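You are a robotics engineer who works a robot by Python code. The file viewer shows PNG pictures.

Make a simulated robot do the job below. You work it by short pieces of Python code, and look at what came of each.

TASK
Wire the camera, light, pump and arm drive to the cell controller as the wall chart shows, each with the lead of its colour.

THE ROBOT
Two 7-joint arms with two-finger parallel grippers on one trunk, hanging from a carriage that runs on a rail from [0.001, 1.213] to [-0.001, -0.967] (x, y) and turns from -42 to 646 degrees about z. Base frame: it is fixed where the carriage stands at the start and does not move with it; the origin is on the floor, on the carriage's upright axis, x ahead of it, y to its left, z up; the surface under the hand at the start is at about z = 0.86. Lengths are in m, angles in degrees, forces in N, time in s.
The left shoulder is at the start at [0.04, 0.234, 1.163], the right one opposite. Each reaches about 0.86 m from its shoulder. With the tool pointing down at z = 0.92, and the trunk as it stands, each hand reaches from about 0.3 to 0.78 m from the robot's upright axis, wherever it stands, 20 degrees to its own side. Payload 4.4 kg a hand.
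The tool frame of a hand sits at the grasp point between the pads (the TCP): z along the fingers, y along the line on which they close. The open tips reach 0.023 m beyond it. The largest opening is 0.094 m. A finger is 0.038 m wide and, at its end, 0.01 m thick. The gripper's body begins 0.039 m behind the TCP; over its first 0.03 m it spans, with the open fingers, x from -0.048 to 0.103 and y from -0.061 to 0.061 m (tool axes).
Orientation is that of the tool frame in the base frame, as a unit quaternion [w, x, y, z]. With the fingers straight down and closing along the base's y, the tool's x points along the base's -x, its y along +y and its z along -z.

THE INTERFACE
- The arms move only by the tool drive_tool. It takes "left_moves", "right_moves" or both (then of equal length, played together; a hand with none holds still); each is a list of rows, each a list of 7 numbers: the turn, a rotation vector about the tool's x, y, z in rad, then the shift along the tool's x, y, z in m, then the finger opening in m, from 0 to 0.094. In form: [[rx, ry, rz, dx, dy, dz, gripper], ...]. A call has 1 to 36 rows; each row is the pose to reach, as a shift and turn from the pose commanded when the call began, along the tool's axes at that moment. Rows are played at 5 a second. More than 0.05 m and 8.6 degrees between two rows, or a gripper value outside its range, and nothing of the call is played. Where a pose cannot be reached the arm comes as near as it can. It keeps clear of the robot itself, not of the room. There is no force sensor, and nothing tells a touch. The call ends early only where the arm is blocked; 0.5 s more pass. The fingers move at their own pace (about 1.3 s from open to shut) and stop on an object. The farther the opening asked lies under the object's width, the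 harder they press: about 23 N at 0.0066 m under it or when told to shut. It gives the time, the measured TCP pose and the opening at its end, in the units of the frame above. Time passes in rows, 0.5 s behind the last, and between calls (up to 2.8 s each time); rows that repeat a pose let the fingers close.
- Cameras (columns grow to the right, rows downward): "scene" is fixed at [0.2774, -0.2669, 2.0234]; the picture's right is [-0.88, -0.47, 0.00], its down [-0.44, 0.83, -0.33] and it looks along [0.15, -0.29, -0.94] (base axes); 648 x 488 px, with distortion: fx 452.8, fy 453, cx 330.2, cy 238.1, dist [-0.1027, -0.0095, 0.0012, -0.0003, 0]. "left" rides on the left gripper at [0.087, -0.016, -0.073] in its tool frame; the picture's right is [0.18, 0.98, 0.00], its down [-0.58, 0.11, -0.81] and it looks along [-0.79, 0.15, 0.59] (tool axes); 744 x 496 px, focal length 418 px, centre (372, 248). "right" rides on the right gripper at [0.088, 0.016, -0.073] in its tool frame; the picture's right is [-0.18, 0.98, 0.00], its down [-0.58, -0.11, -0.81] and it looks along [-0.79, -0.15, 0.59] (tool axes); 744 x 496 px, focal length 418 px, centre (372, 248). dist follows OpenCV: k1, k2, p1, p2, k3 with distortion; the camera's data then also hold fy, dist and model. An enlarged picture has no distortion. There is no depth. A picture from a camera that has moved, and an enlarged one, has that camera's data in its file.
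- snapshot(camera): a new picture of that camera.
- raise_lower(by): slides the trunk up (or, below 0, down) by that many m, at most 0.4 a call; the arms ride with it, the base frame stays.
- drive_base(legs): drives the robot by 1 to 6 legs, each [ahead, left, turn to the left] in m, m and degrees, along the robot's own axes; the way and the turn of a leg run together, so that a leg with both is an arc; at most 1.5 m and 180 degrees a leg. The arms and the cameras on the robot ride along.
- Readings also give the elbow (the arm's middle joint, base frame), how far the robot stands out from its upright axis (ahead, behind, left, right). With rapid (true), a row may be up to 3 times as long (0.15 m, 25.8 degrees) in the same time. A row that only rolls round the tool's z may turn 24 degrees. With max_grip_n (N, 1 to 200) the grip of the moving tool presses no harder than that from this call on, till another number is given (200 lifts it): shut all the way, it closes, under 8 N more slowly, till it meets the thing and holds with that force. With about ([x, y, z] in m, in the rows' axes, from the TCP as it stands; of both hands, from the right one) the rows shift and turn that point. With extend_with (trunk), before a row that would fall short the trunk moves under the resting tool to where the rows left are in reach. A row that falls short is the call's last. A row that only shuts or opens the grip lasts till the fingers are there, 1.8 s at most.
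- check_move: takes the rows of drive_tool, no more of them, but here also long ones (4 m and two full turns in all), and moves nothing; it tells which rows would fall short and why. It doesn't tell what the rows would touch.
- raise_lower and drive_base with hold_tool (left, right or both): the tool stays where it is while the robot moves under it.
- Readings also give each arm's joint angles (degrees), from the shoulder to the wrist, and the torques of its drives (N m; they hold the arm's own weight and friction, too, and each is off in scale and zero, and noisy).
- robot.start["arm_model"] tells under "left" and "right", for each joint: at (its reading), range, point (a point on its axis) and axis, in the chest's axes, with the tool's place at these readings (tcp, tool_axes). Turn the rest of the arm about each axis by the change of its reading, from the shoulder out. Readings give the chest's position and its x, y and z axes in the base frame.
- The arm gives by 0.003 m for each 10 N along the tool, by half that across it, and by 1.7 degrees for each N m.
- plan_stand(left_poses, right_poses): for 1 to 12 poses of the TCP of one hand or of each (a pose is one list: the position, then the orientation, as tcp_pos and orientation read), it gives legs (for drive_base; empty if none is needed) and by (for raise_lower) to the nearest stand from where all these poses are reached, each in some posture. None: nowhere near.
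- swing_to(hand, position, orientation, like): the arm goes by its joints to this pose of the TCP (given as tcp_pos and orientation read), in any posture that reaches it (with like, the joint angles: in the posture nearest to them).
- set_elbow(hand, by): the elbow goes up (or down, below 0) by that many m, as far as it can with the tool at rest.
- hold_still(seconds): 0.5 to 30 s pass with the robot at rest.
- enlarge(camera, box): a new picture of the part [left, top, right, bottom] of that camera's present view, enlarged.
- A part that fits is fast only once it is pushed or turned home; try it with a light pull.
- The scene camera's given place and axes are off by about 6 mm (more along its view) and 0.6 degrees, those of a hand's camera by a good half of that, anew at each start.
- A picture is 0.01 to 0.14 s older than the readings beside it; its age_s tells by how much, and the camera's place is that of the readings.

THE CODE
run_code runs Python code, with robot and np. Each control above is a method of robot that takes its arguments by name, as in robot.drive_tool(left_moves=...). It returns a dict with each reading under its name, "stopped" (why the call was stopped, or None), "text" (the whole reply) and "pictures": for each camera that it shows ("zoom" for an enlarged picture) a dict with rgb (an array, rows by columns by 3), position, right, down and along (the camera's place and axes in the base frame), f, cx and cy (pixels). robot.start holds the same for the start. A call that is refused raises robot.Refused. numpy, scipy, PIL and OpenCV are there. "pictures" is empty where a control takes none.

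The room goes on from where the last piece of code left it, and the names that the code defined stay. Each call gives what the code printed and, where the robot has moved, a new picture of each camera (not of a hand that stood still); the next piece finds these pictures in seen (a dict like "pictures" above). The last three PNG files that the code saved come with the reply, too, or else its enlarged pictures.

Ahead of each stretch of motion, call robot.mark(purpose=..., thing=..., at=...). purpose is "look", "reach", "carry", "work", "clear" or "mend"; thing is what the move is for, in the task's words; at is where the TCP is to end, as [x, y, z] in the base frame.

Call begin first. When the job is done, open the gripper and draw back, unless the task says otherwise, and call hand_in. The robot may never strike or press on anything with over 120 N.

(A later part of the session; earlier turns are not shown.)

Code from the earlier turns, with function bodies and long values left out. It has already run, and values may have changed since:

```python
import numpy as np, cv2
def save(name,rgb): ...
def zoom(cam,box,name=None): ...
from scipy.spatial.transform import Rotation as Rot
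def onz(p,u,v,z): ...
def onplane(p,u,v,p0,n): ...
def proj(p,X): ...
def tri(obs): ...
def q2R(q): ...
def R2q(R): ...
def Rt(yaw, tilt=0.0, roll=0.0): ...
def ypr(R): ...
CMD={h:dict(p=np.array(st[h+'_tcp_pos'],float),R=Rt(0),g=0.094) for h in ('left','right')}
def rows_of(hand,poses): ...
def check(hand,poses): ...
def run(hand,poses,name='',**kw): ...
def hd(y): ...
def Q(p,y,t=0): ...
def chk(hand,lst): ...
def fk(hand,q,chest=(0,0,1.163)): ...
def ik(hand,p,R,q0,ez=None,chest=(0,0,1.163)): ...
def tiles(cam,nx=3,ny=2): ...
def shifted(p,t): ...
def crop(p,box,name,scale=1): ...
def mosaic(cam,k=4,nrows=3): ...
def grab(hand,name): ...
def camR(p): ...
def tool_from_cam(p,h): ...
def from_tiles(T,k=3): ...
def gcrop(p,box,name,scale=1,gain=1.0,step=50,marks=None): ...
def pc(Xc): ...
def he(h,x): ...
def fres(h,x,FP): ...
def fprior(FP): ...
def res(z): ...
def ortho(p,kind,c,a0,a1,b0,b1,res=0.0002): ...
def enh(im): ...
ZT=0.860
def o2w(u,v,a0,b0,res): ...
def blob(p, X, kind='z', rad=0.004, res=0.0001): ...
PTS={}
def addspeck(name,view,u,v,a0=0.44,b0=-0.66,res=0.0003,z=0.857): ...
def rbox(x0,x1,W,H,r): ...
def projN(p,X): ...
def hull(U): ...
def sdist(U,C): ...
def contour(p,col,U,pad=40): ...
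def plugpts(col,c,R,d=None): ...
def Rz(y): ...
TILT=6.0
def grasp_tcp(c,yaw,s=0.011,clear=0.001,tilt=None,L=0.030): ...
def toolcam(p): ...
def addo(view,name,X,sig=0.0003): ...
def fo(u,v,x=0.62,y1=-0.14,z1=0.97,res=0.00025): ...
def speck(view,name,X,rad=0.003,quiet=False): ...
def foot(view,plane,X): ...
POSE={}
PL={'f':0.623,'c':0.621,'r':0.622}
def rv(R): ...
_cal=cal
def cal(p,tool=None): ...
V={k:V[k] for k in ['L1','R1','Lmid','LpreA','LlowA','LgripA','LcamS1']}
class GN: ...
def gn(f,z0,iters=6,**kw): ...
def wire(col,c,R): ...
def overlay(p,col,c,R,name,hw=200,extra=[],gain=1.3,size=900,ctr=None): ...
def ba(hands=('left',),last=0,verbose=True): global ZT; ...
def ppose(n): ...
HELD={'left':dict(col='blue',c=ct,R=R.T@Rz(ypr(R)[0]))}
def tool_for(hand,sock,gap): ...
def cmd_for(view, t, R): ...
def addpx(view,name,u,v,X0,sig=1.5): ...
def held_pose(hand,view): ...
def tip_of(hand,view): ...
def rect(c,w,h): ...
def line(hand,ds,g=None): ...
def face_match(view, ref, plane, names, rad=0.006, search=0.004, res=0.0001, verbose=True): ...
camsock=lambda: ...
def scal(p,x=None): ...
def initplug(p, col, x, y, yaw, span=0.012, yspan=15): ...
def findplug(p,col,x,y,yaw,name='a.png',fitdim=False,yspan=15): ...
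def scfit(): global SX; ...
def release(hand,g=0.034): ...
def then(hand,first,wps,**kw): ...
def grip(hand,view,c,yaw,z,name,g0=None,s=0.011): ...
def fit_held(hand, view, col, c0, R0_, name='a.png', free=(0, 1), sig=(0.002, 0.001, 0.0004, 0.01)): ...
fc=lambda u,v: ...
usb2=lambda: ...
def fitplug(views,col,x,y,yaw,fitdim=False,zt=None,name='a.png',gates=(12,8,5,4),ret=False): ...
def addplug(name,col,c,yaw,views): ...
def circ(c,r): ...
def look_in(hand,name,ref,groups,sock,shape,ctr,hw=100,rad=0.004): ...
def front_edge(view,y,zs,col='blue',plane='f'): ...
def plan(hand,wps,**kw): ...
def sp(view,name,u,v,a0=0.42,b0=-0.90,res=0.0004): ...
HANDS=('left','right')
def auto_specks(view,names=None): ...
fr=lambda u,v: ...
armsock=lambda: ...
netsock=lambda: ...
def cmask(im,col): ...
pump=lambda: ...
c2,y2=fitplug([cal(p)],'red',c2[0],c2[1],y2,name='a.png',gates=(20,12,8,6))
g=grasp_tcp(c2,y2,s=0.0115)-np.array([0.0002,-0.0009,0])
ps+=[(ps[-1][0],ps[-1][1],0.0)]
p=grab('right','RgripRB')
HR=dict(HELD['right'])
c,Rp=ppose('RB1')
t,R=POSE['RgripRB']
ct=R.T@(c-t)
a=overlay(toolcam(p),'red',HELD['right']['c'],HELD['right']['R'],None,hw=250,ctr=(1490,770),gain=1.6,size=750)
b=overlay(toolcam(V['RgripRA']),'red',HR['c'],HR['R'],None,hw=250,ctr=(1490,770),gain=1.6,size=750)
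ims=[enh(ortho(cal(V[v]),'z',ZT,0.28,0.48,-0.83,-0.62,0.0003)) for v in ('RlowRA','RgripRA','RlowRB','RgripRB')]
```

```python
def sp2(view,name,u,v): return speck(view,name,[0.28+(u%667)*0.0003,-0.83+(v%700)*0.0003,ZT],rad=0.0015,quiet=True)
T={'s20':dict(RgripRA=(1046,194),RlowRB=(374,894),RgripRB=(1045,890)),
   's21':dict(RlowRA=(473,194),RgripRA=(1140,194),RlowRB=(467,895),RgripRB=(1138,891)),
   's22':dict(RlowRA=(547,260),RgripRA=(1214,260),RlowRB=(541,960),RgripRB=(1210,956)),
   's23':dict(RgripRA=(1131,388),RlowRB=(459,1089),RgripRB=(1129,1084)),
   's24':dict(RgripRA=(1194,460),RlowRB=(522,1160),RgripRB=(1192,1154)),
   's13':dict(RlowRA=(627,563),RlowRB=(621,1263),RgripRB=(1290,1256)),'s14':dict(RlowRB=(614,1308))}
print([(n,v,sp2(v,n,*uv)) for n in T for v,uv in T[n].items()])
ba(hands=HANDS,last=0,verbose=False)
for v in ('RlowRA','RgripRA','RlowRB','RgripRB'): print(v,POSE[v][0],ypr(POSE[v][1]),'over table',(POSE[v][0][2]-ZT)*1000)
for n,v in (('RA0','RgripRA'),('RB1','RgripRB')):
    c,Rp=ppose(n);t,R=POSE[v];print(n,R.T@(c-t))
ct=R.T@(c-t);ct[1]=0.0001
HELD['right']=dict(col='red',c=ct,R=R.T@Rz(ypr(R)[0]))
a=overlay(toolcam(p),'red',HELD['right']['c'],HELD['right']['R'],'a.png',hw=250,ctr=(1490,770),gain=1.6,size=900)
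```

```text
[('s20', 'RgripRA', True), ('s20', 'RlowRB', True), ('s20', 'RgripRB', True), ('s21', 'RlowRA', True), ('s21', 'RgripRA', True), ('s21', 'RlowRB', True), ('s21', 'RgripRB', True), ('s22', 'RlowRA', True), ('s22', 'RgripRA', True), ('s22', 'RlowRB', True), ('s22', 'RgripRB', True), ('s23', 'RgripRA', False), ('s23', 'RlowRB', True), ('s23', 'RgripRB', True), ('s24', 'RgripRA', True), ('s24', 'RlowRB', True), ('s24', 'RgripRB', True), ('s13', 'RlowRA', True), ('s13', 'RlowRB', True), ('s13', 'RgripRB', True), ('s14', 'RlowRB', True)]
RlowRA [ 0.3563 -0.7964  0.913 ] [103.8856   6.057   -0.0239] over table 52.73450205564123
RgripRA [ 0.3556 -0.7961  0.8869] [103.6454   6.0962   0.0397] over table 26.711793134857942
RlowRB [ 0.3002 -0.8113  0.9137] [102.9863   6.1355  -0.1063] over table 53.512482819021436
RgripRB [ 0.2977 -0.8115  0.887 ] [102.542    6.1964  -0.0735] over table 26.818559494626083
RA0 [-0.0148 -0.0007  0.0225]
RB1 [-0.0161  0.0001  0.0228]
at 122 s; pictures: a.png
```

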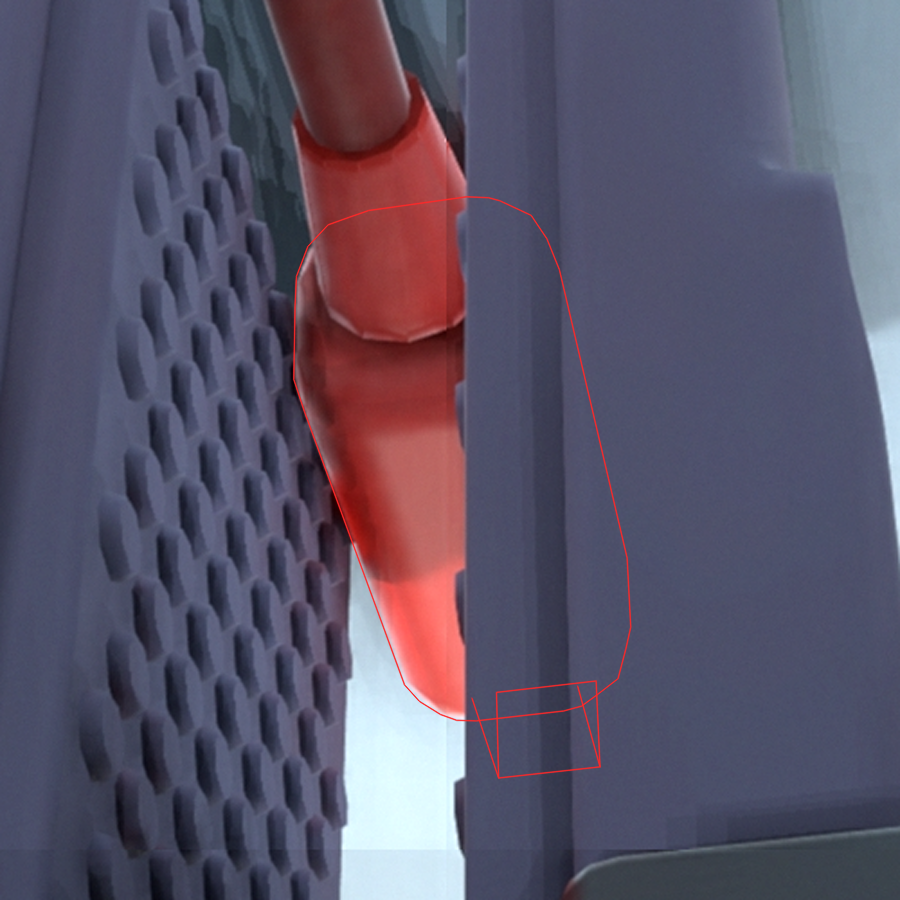

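```python
Rpitch=Rot.from_rotvec([0,np.radians(1.1),0]).as_matrix()
HELD['right']['R']=HELD['right']['R']@Rpitch
HELD['right']['c']=HELD['right']['c']+[0,0.00005,-0.0001]
overlay(toolcam(p),'red',HELD['right']['c'],HELD['right']['R'],'a.png',hw=250,ctr=(1490,770),gain=1.6,size=700)
sock=PTS['c_OUT1'].copy();sock[2]=0.9064;print(sock)
t,R=tool_for('right',sock,0.0075);pc_=t-np.array([0.0007,-0.0002,-0.0005]);a_=ypr(R);print(pc_,a_)
robot.mark(purpose='carry',thing='red lead to OUT 1',at=[float(x) for x in pc_+[0.016,0,0]])
c=CMD['right']['p']
ps=plan('right',[(c+[0.018,0.018,0.045],(96,TILT),0.0),([0.51,-0.575,0.945],(8,a_[1]),0.0),(pc_,(0,a_[1]-0.05,0.0),0.0)],vmax=0.028,hold=1)
print(len(ps),check('right',ps))
r=run('right',ps,'out1S')
```

```text
[ 0.6202 -0.5553  0.9064]
[ 0.5687 -0.5553  0.9273] [-0.0014  7.2964 -0.0735]
25 every row is in reach
out1S t 127.3 stopped None n 25 tcp [ 0.5701 -0.5554  0.928 ] err mm [ 1.3636 -0.1499  0.6644] ypr [0.2432 7.2246 0.2143] open 0.0109
   joints [75.9, 12.5, -81.8, 82.5, 69.0, -90.4, 68.3] tq [31.88, -0.56, 7.7, 2.7, -0.08, -0.09, -0.03] elbow [0.4044, -0.8484, 1.0761] chest [-0.0002, -0.5647, 1.165]
at 127 s; pictures: scene, right, a.png
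```

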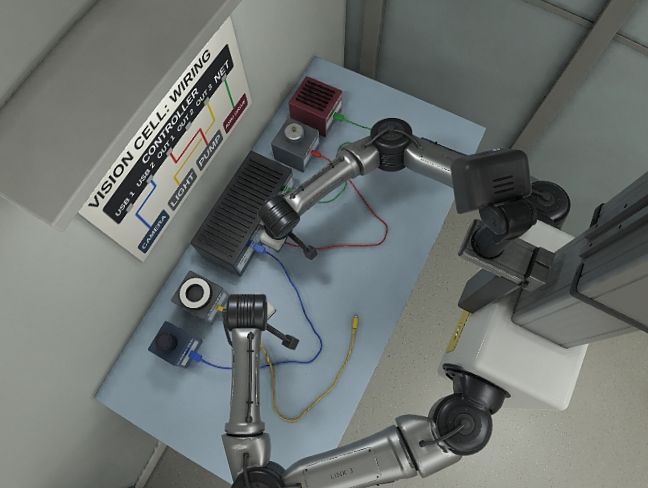

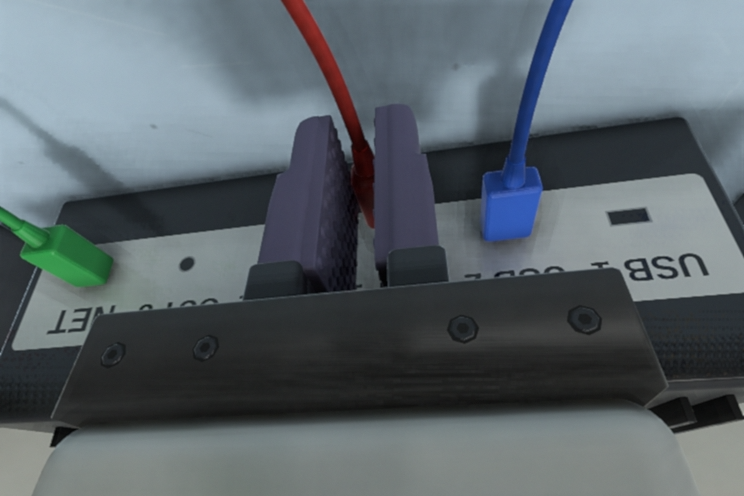

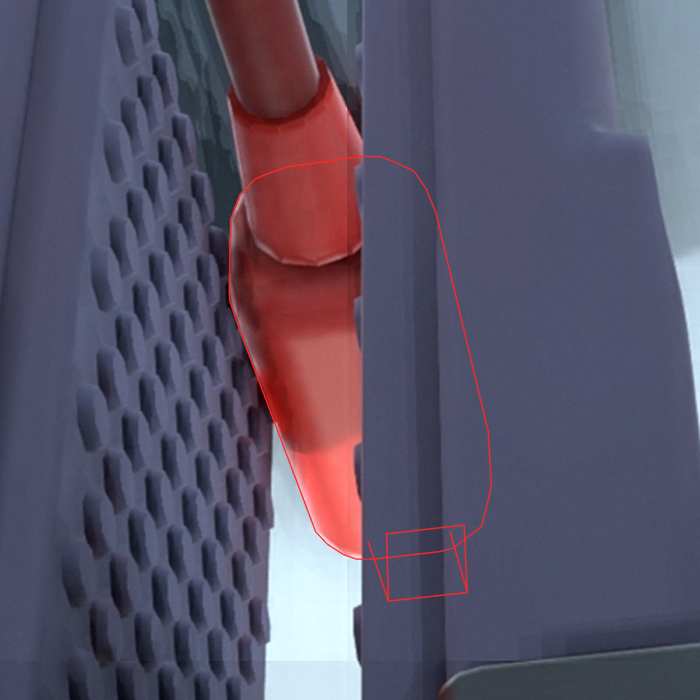

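```python
p=grab('right','Rout1S')
a=ortho(cal(p),'x',PL['c'],-0.72,-0.42,0.85,0.97,0.00025)[::-1,::-1]
save('b.png',np.clip(a.astype(float)*1.2,0,255))
face_match('Rout1S','RnetS','c',['c_OUT3','c_OUT2'],rad=0.005)
face_match('Rout1S','LusbS','c',['c_BL','c_d2'],rad=0.004)
auto_specks('Rout1S')
ba(hands=HANDS,last=1)
print(PTS['c_OUT1'],PTS['c_OUT2'],PTS['c_OUT3'],'diff mm',(PTS['c_OUT1']-tip_of('right','Rout1S'))*1000)
overlay(cal(p),'red',*held_pose('right','Rout1S'),'a.png',hw=120,extra=[circ(PTS['c_OUT1'],0.0039)],ctr=(1490,940),size=700)
zside=zoom('left',[0,160,124,243],'c.png')
```

```text
c_OUT3 0.95 [ 0.  -0.8 -0.2]
c_OUT2 0.17 [0.  1.9 4. ]
c_BL 0.97 [ 0.   1.1 -0.7]
c_d2 0.3 [0.  2.2 0.5]
Rout1S specks ['s4', 's16']
left HE mm [-1.4182  0.9186  1.7044] deg [0.2112 0.2062 0.0493] sd [0.1661 0.1182 0.2989 0.0402 0.0583 0.0405]
right HE mm [-0.2576  3.1497 -3.7784] deg [0.3511 0.2145 0.1198] sd [0.1734 0.1194 0.2998 0.0391 0.0607 0.0389]
zt 0.86011 0.00031 {'c': 0.62024, 'f': 0.62091, 'r': 0.62015} {'blue': array([29.7614, 17.7596, 10.8717]), 'green': array([29.6139, 15.7207, 13.8167]), 'red': array([29.845 , 12.0762, 11.8576]), 'yellow': array([29.883 , 11.7625, 11.9112])}
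  Rout1S [ 0.5698 -0.5558  0.927 ] [0.1764 7.2334 0.0323] e mm [ 1.0879 -0.5141 -0.2981]
rms 0.48 0.52 [('Rout1S', 's16', array([-3. ,  0.8]))]
[ 0.6201 -0.5553  0.907 ] [ 0.6202 -0.6006  0.9069] [ 0.6201 -0.6454  0.9072] diff mm [7.0737 0.1226 0.4211]
at 127 s; pictures: b.png, a.png, c.png
```

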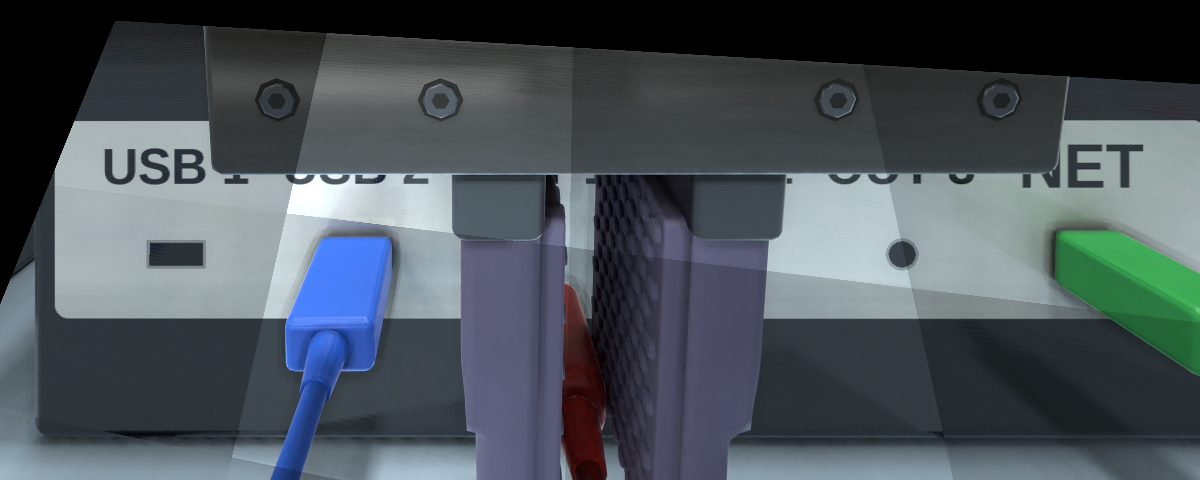

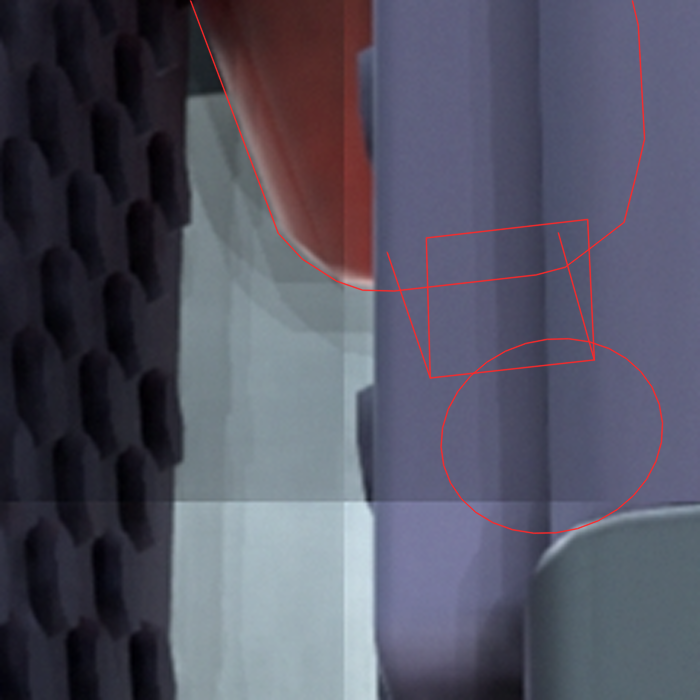

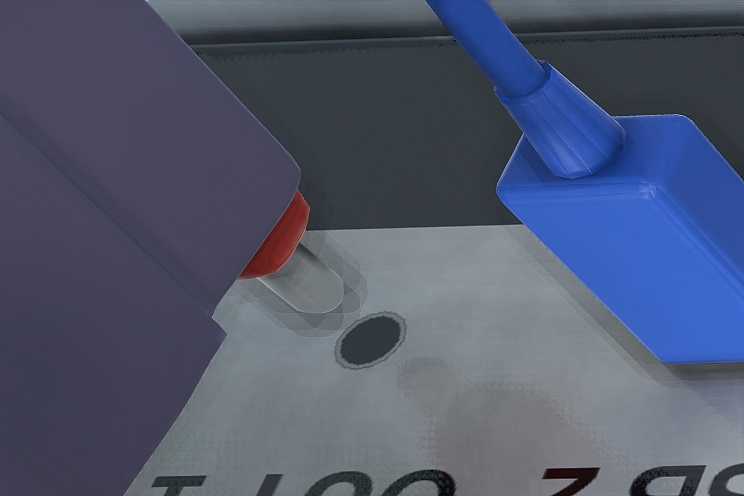

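```python
zs_=dict(zside);zs_['hand']='left';zs_=_cal(zs_)
S_=PTS['c_OUT1'];off=np.array([370,340.5])-proj(zs_,S_);print('pose offset px',off)
c,R=held_pose('right','Rout1S');pr=lambda X:proj(zs_,X)+off
print('model: body front',pr(c+R[:,0]*0.015),'tip end',pr(tip_of('right','Rout1S')),'tip-2.75',pr(tip_of('right','Rout1S')-[0.00275,0,0]))
for d,n in (([1e-3,0,0],'x'),([0,1e-3,0],'y'),([0,0,1e-3],'z')): print(n,pr(S_+d)-pr(S_))
ring=lambda x,r:np.array([pr(c+R@[x,r*np.cos(a),r*np.sin(a)]) for a in np.linspace(0,2*np.pi,25)])
gcrop(zside,[220,170,440,390],'a.png',scale=4,gain=1.5,marks=[ring(0.015,0.00275),ring(0.0225,0.00275),ring(0.0245,0.0017),np.array([pr(x) for x in circ(S_,0.0039)]),np.array([pr(S_),pr(S_-[0.02,0,0])])])
```

```text
pose offset px [-2.1175  3.4178]
model: body front [260.1944 249.0622] tip end [324.6966 300.6253] tip-2.75 [306.351  285.8676]
x [6.3188 5.0725]
y [ 8.3451 -0.2213]
z [-3.557  7.33 ]
at 127 s; pictures: a.png
```

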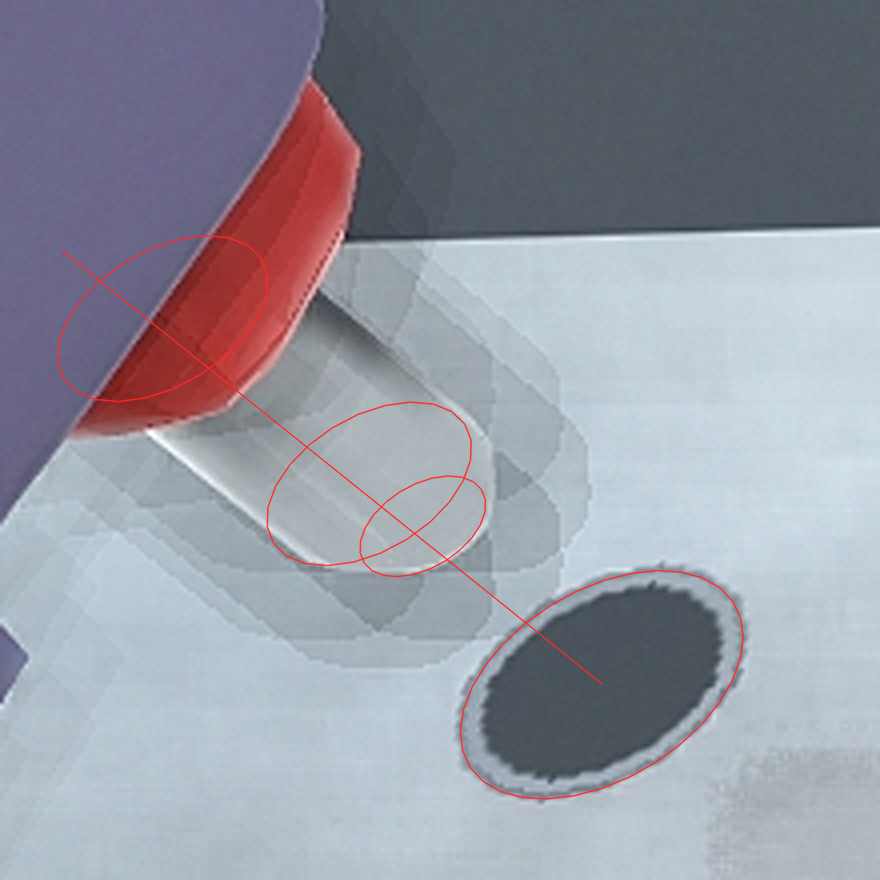

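```python
robot.mark(purpose='work',thing='red plug into OUT 1',at=[0.586,-0.5555,0.927])
ps=line('right',[(1.5,0.1,0.3),(4,0.1,0.4),(7,0.1,0.3),(10,0.1,0.1),(13,0.1,-0.1),(16,0.1,-0.2),(19,0.1,-0.4),(21.5,0.1,-0.6),(23.2,0.1,-0.7)])
r=run('right',ps,'out1I')
```

```text
out1I t 129.4 stopped None n 9 tcp [ 0.5853 -0.5562  0.9288] err mm [-6.6364 -1.0499  2.1644] ypr [0.2355 6.6524 0.1011] open 0.0109
   joints [76.4, 10.9, -81.2, 77.3, 69.5, -89.9, 64.7] tq [32.75, 1.89, 7.45, -2.59, -2.31, 1.2, -0.14] elbow [0.4075, -0.8404, 1.0798] chest [-0.0024, -0.5636, 1.1635]
at 129 s; pictures: scene, right
```

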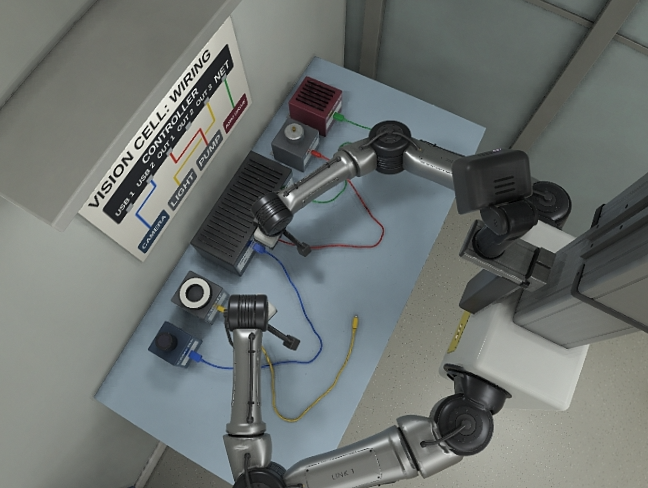

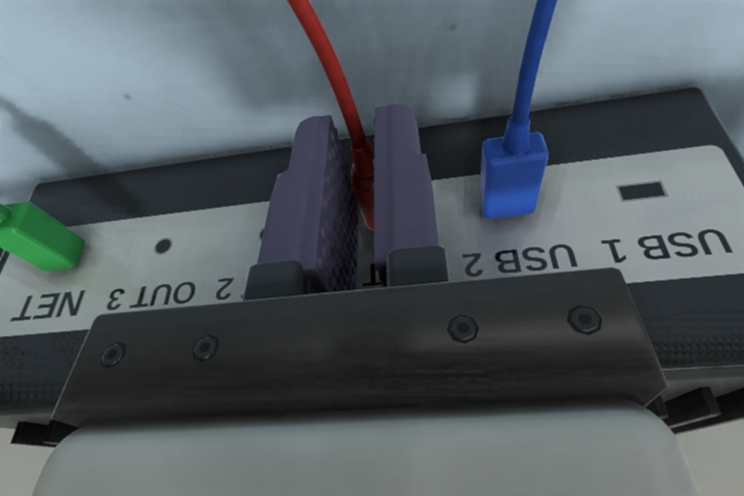

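```python
for n,X in dict(c_U1=fo(176,254.5,x=PL['c'],y1=-0.42),c_uU=fo(115,166,x=PL['c'],y1=-0.42)).items(): addo('Rout1S',n,X,0.0002)
OG=[('c',['c_OUT3','c_BL','c_U1','c_uU'])]
look_in('right','Rout1I','Rout1S',OG,lambda:PTS['c_OUT1'],(0.0039,),(1490,920),rad=0.005)
zside2=zoom('left',[0,160,124,243],'c.png')
```

```text
c_OUT3 0.98 [ 0.   0.4 -0.9]
c_BL 0.97 [ 0.   0.5 -1.1]
c_U1 0.98 [ 0.   0.  -1.1]
c_uU 0.95 [ 0.   0.4 -1. ]
left HE mm [-1.4225  0.9121  1.7062] deg [0.2094 0.2068 0.0472] sd [0.1658 0.118  0.2988 0.0402 0.0582 0.0404]
right HE mm [-0.2635  3.1627 -3.7752] deg [0.3533 0.2145 0.1255] sd [0.173  0.1188 0.2995 0.0386 0.0606 0.0386]
zt 0.86011 0.00031 {'c': 0.62024, 'f': 0.6209, 'r': 0.62015} {'blue': array([29.7621, 17.76  , 10.872 ]), 'green': array([29.6128, 15.7201, 13.8168]), 'red': array([29.8447, 12.076 , 11.8573]), 'yellow': array([29.8833, 11.7628, 11.9112])}
  Rout1I [ 0.5857 -0.555   0.9276] [0.237  6.7345 0.0753] e mm [-6.2035  0.1339  0.9798]
rms 0.48 0.52 [('Rout1S', 'c_OUT3', array([ 2.5, -1.3])), ('Rout1S', 's16', array([-2.9,  0.8]))]
tip [ 0.6288 -0.5547  0.9068] sock-tip mm [-8.6496 -0.6969  0.2102] front edge 3.5
at 129 s; pictures: a.png, c.png
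```

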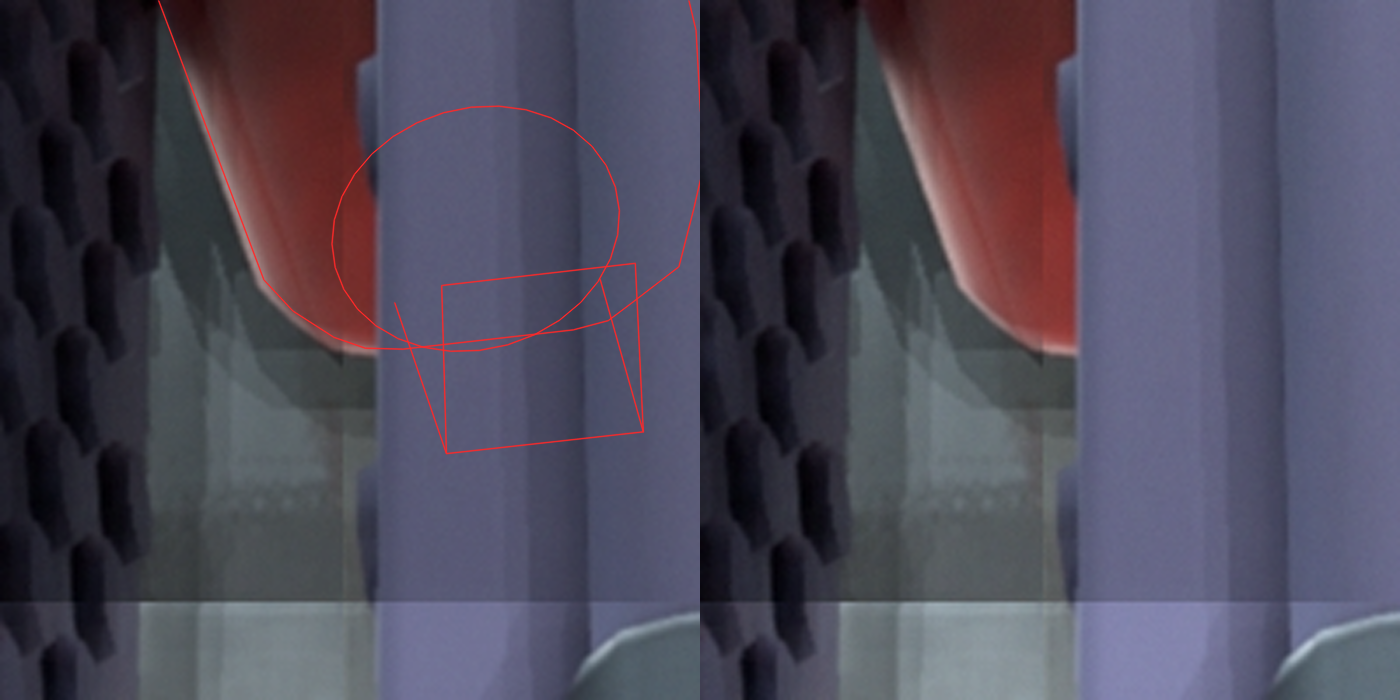

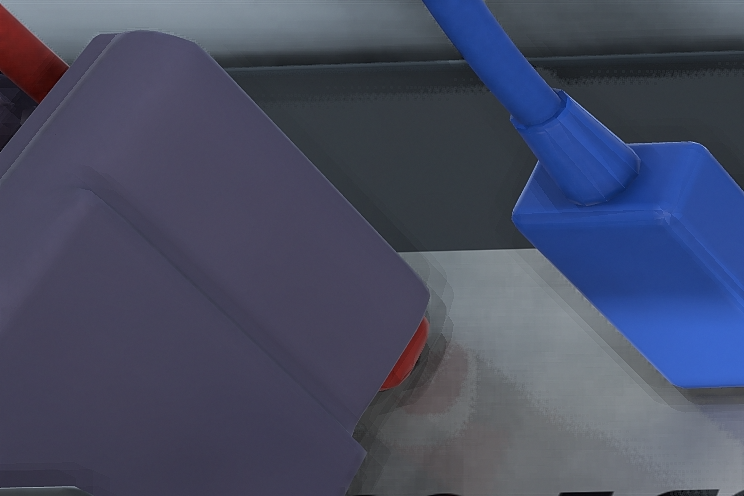

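```python
z2_=dict(zside2);z2_['hand']='left';z2_=_cal(z2_)
off=np.array([384.5,364.5])-proj(z2_,S_)
hs=[hull(projN(z2_,plugpts('red',S_-[0.015+d,0,0],np.eye(3),[0.03,0.012,0.012,0.0036]))+off)[1] for d in (0,0.001)]
gcrop(zside2,[330,280,470,420],'a.png',scale=6,gain=1.8,marks=hs)
```

```text
at 129 s; pictures: a.png
```

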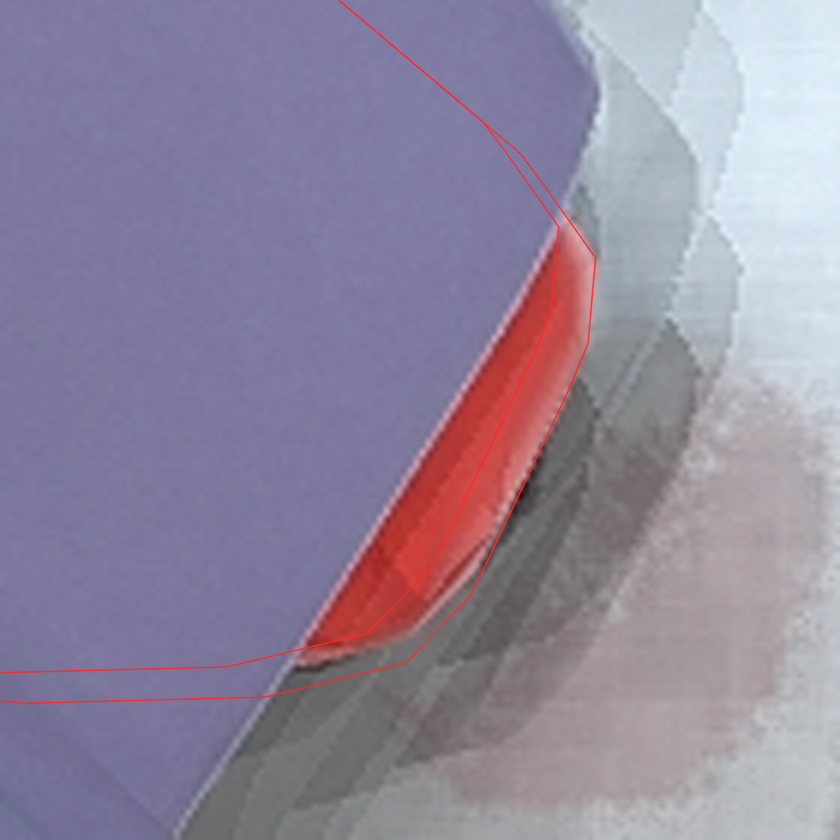

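```python
r=run('right',line('right',[(1,-0.1,0),(2.2,-0.3,0)]),'out1I2')
```

```text
out1I2 t 130.1 stopped None n 2 tcp [ 0.5855 -0.5561  0.9288] err mm [-8.6364 -0.6499  2.1644] ypr [0.3564 6.5384 0.2093] open 0.011
   joints [76.5, 10.7, -81.2, 76.9, 69.7, -90.0, 64.4] tq [33.85, 2.44, 7.68, -3.55, -3.0, 1.74, -0.25] elbow [0.4024, -0.8355, 1.0821] chest [-0.0026, -0.5645, 1.1647]
at 130 s; pictures: scene
```

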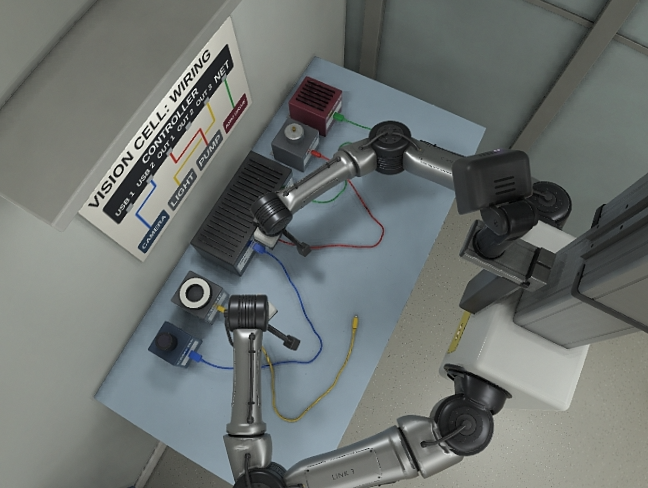

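```python
look_in('right','Rout1I2','Rout1I',OG,lambda:PTS['c_OUT1'],(0.0039,),(1490,920),rad=0.005)
zside3=zoom('left',[0,160,124,243])
g=lambda z:cv2.cvtColor(z['rgb'],cv2.COLOR_RGB2GRAY).astype(np.float32)
m=cv2.matchTemplate(g(zside3)[300:460,600:744],g(zside2)[340:420,640:720],cv2.TM_CCOEFF_NORMED);_,v,_,(i,j)=cv2.minMaxLoc(m);sh=np.array([i-40,j-40]);print(v,sh)
a=gcrop(zside2,[330,280,470,420],None,scale=5,gain=1.8,marks=hs);b=gcrop(zside3,[330+sh[0],280+sh[1],470+sh[0],420+sh[1]],None,scale=5,gain=1.8,marks=[h+sh for h in hs])
save('b.png',np.hstack([a,b]))
```

```text
c_OUT3 0.99 [ 0.   0.  -1.1]
c_BL 0.94 [ 0.   1.5 -1.5]
c_U1 0.99 [ 0.   0.7 -1.4]
c_uU 0.97 [ 0.   1.3 -1.2]
left HE mm [-1.4308  0.9094  1.713 ] deg [0.2083 0.2077 0.0466] sd [0.1656 0.1179 0.2988 0.0401 0.0581 0.0404]
right HE mm [-0.2765  3.1711 -3.7616] deg [0.3555 0.2143 0.1291] sd [0.1727 0.1185 0.2993 0.0382 0.0605 0.0383]
zt 0.8601 0.00031 {'c': 0.62023, 'f': 0.62089, 'r': 0.62015} {'blue': array([29.7613, 17.7596, 10.8715]), 'green': array([29.611, 15.719, 13.816]), 'red': array([29.8433, 12.0754, 11.8563]), 'yellow': array([29.8823, 11.7623, 11.9113])}
  Rout1I2 [ 0.5858 -0.555   0.9277] [0.3074 6.4534 0.0588] e mm [-8.3688  0.4538  1.0191]
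rms 0.5 0.53 [('Rout1S', 'c_OUT3', array([ 2.6, -1.3])), ('Rout1S', 's16', array([-2.9,  0.8])), ('Rout1S', 'c_U1', array([-2.7, -0.1]))]
tip [ 0.6287 -0.5546  0.9066] sock-tip mm [-8.5928 -0.7587  0.3747] front edge 3.4399999999999995
0.9782290458679199 [4 6]
at 130 s; pictures: a.png, b.png
```

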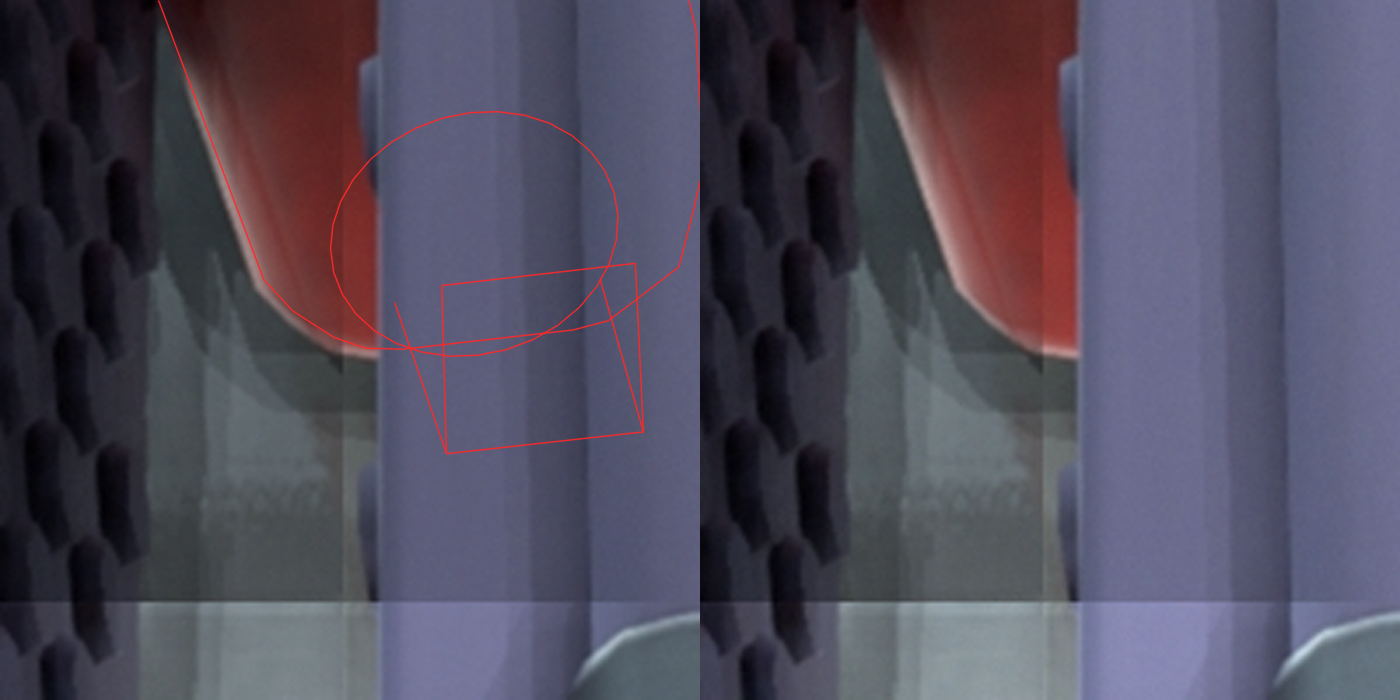

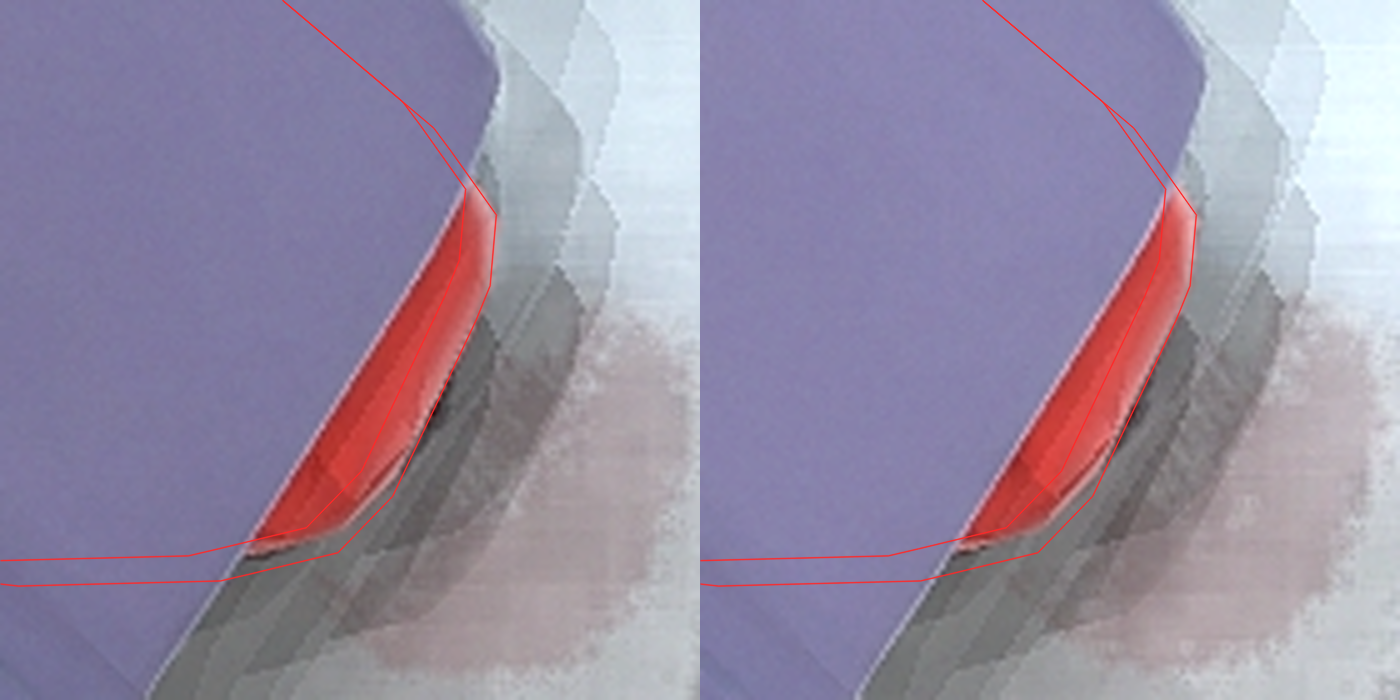

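```python
robot.mark(purpose="work",thing="red plug in OUT 1 (light pull check)",at=[0.5834,-0.5545,0.9287])
r=run('right',line('right',[(-3.7,0.2,0.4),(-7.8,0.4,0.8),(-10.7,0.5,1.0)]),'out1P')
print(look_in('right','Rout1P','Rout1I2',OG,lambda:PTS['c_OUT1'],(0.0039,),(1490,920),rad=0.005))
```

```text
out1P t 131.0 stopped None n 3 tcp [ 0.5854 -0.5545  0.9276] err mm [ 1.9636  0.4501 -0.0356] ypr [0.1288 7.2244 0.2215] open 0.0109
   joints [76.1, 11.3, -81.2, 78.5, 68.9, -89.9, 65.4] tq [31.48, -0.44, 7.71, 2.87, 0.1, -0.26, 0.04] elbow [0.404, -0.8392, 1.0772] chest [0.0007, -0.5635, 1.1654]
c_OUT3 0.99 [0.  0.5 0.7]
c_BL 0.92 [ 0.  -0.2  0.8]
c_U1 0.99 [ 0.  -0.6  0.7]
c_uU 0.96 [ 0.  -0.1  0.7]
left HE mm [-1.4232  0.9065  1.7112] deg [0.2073 0.2049 0.045 ] sd [0.1653 0.1179 0.2987 0.0401 0.058  0.0403]
right HE mm [-0.2738  3.177  -3.7649] deg [0.3581 0.2149 0.131 ] sd [0.1725 0.1183 0.299  0.038  0.0605 0.0381]
zt 0.86011 0.00031 {'c': 0.62025, 'f': 0.6209, 'r': 0.62015} {'blue': array([29.7618, 17.7594, 10.871 ]), 'green': array([29.6102, 15.7185, 13.8156]), 'red': array([29.8422, 12.0749, 11.8555]), 'yellow': array([29.8831, 11.7625, 11.9108])}
  Rout1P [ 0.5853 -0.555   0.9271] [0.1921 7.278  0.1523] e mm [ 1.8678 -0.0247 -0.5339]
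rms 0.52 0.53 [('Rout1S', 'c_OUT3', array([ 2.7, -1.3])), ('Rout1S', 's16', array([-2.8,  0.8])), ('Rout1S', 'c_U1', array([-3.7, -0.1]))]
tip [ 0.6285 -0.5546  0.9067] sock-tip mm [-8.4128 -0.7207  0.3225] front edge 3.200000000000001
None
at 131 s; pictures: scene, left, a.png
```

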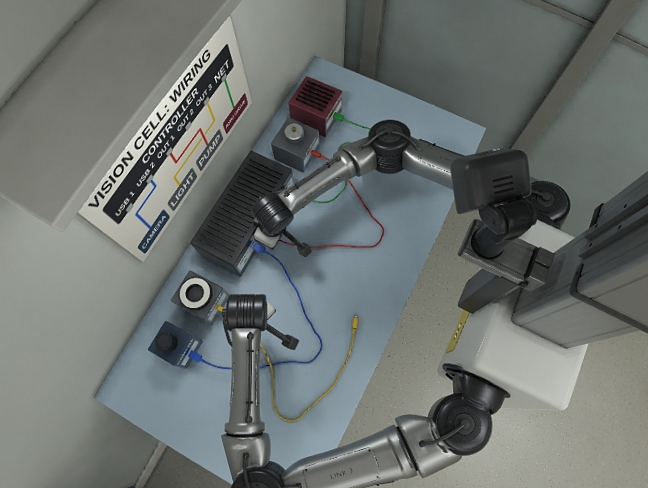

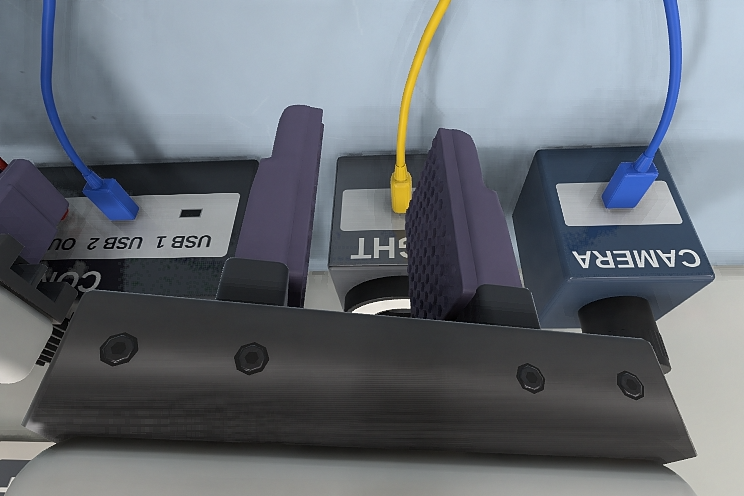

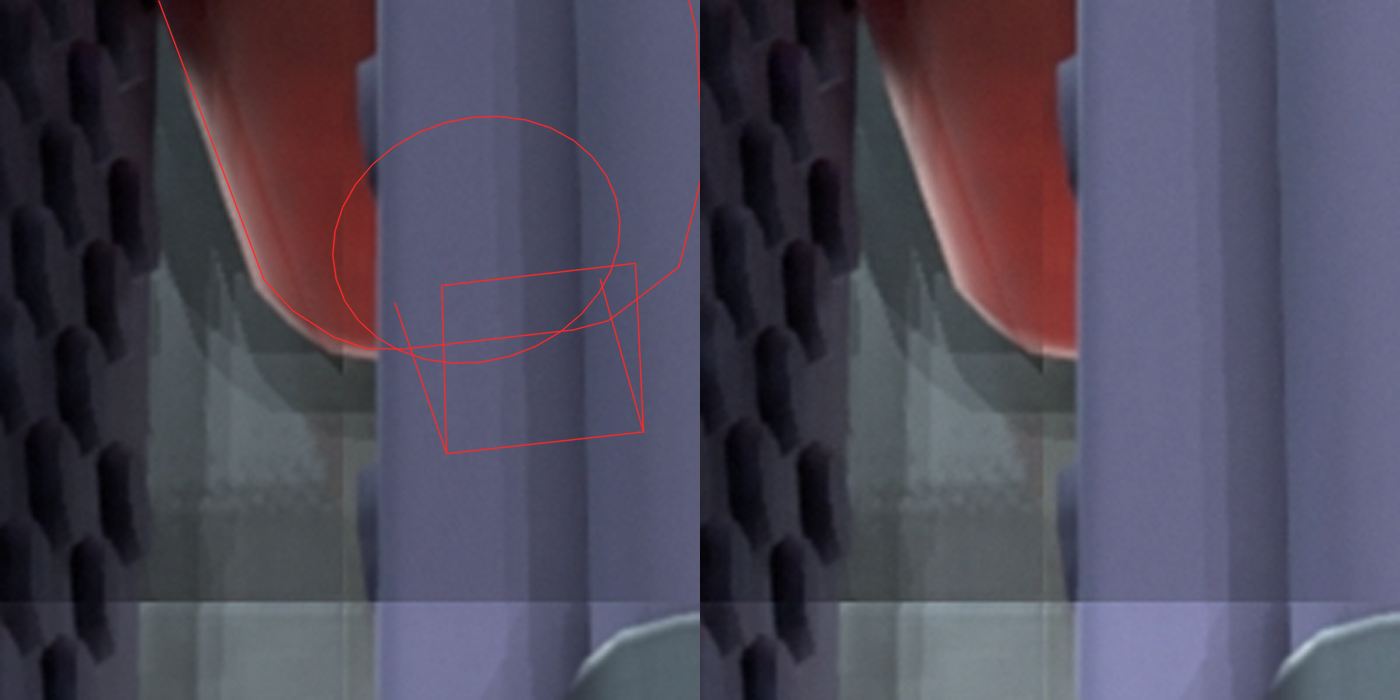

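```python
robot.mark(purpose="clear",thing="red plug in OUT 1",at=[0.45,-0.88,1.03])
ps=line('right',[(0.8,0,0)],g=0.027)
r=run('right',ps,'out1R')
c=CMD['right']
ps=line('right',[(-1,0,3),(-7,0,14),(-20,0,29)],g=0.027)
ps=then('right',ps,[(np.array([0.53,-0.62,1.0]),(3,6),0.027),(np.array([0.45,-0.88,1.03]),(10,6),0.040)],vmax=0.045)
for p,R,g in ps: print(p,ypr(R),g)
print(check('right',ps))
```

```text
out1R t 131.7 stopped None n 1 tcp [ 0.5841 -0.5565  0.9267] err mm [-0.1364 -1.5499 -0.9356] ypr [-0.2287  7.2241  0.0144] open 0.027
   joints [77.0, 11.4, -82.4, 78.6, 69.9, -89.2, 66.3] tq [32.22, -0.5, 8.14, 2.73, -0.16, -0.11, 0.01] elbow [0.4039, -0.8441, 1.0825] chest [-0.0002, -0.564, 1.1633]
[ 0.5832 -0.555   0.9306] [-0.      7.2464  0.    ] 0.027
[ 0.5772 -0.555   0.9416] [-0.      7.2464  0.    ] 0.027
[ 0.5642 -0.555   0.9566] [-0.      7.2464  0.    ] 0.027
[ 0.5614 -0.5597  0.9607] [0.2488 7.1227 0.    ] 0.04
[ 0.5529 -0.5743  0.9731] [ 0.9903  6.731  -0.    ] 0.04
[ 0.5394 -0.5995  0.9914] [2.1745 6.1709 0.    ] 0.04
[ 0.525  -0.632   1.0029] [3.436 6.    0.   ] 0.04
[ 0.5115 -0.6661  1.0102] [4.6211 6.     0.    ] 0.04
[ 0.4985 -0.7015  1.0164] [5.761 6.    0.   ] 0.04
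[ 0.4861 -0.7384  1.0216] [6.8433 6.     0.    ] 0.04
[ 0.4745 -0.7767  1.0256] [7.8557 6.     0.    ] 0.04
[ 0.4639 -0.8167  1.0284] [8.7859 6.     0.    ] 0.04
[ 0.4558 -0.8514  1.0297] [9.4893 6.     0.    ] 0.04
[ 0.4514 -0.8728  1.03  ] [9.8769 6.     0.    ] 0.04
[ 0.45 -0.88  1.03] [10.  6.  0.] 0.04
every row is in reach
at 132 s; pictures: scene, right
```

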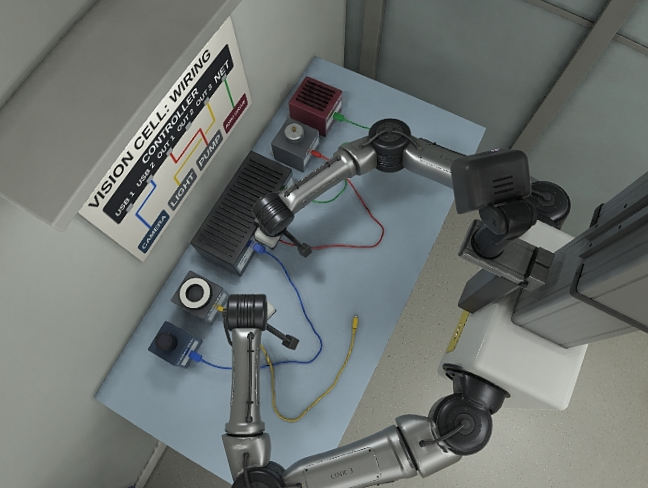

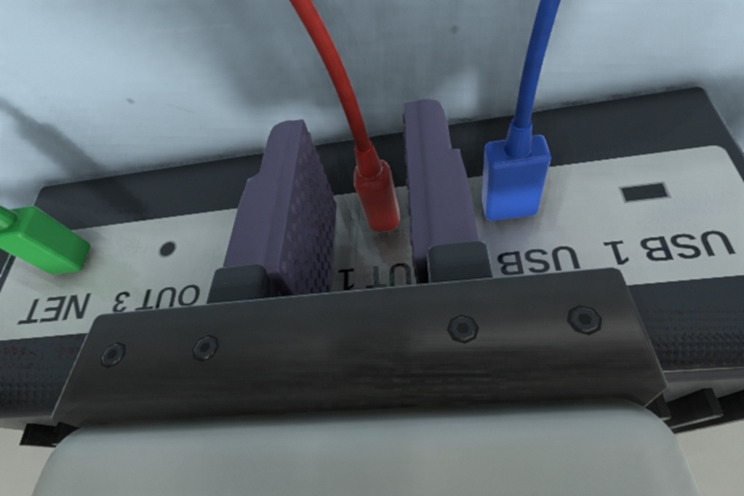

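```python
z=zoom('right',[315,130,445,260],'a.png')
r=run('right',ps,'rpark')
z=zoom('scene',[200,130,440,440],'b.png')
```

```text
rpark t 135.1 stopped None n 15 tcp [ 0.4506 -0.8808  1.0305] err mm [ 0.6 -0.8  0.5] ypr [10.1222  6.2354  0.2534] open 0.0399
   joints [77.9, 65.5, -70.5, 120.7, 85.8, -95.2, 43.7] tq [20.38, 2.73, 7.46, 0.85, 0.06, -0.07, -0.03] elbow [0.2202, -1.1243, 1.1358] chest [-0.0002, -0.5639, 1.1638]
at 135 s; pictures: scene, right, a.png, b.png
```

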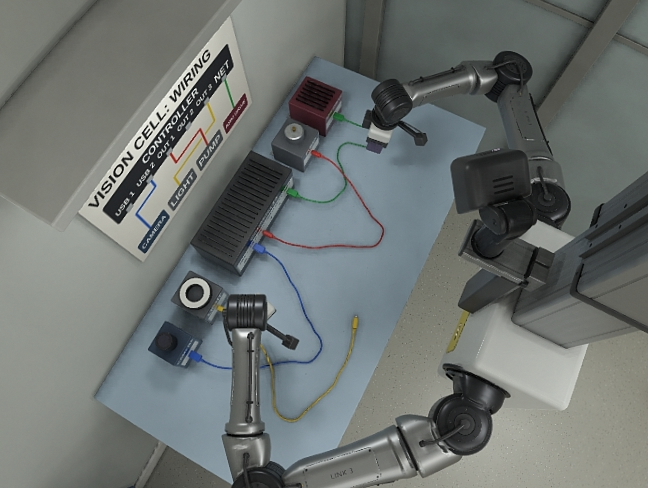

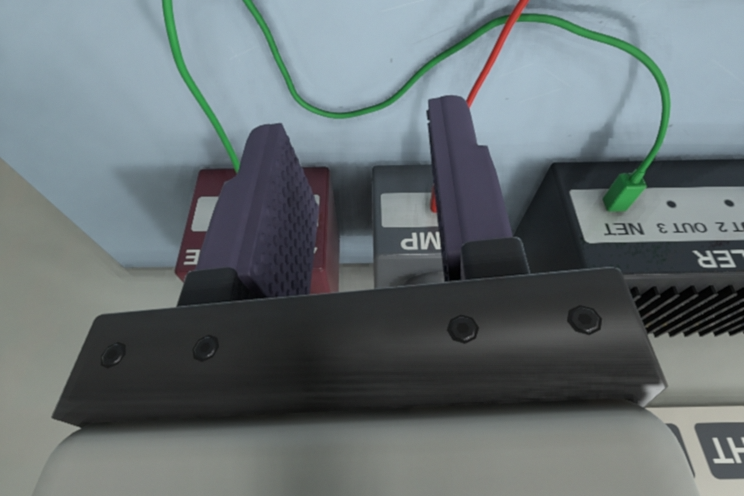

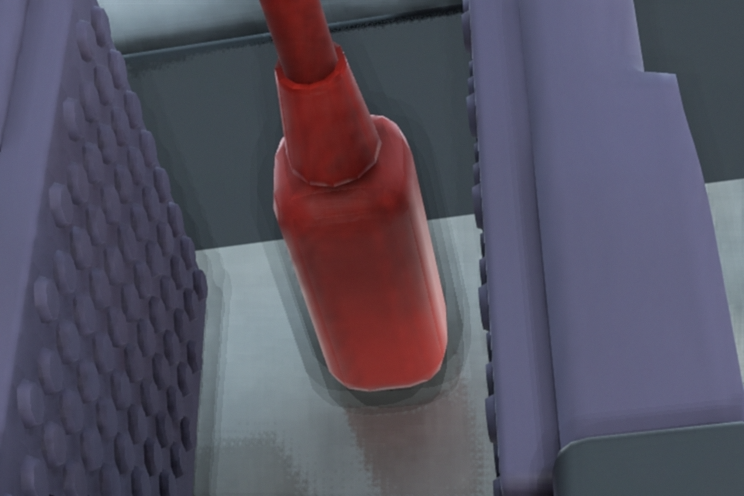

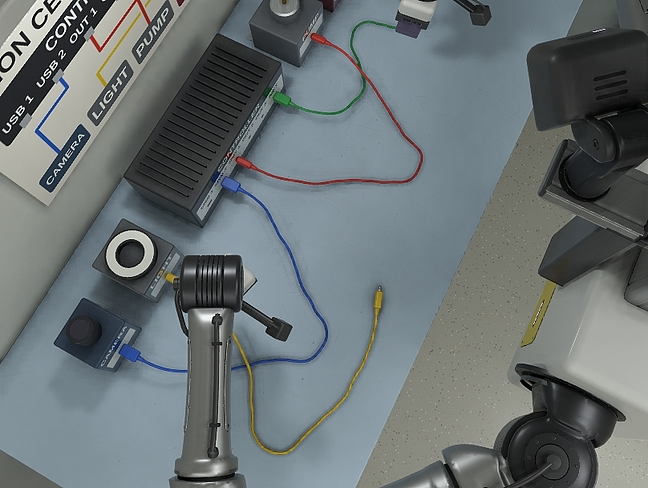

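```python
z=zoom('scene',[335,302,375,342])
zc=scal(z)
c,yw=findplug(zc,'yellow',0.2962,-0.4570,-70.5)
FP_YB=(c,yw)
print(c,yw)
# cable length estimate
z=zoom('scene',[200,130,440,440]);zc=scal(z)
im=ortho(zc,'z',0.863,0.2,0.7,-0.95,-0.05,0.001)
save('b.png',np.ascontiguousarray(im.transpose(1,0,2)[::-1,::-1]))
```

```text
yellow centre [ 0.2962 -0.4574] yaw -70.52 dims [29.8831 11.7625 11.9108] rms 0.64 n 312
[ 0.2962 -0.4574  0.8661] -70.52229911878258
at 135 s; pictures: a.png, b.png
```

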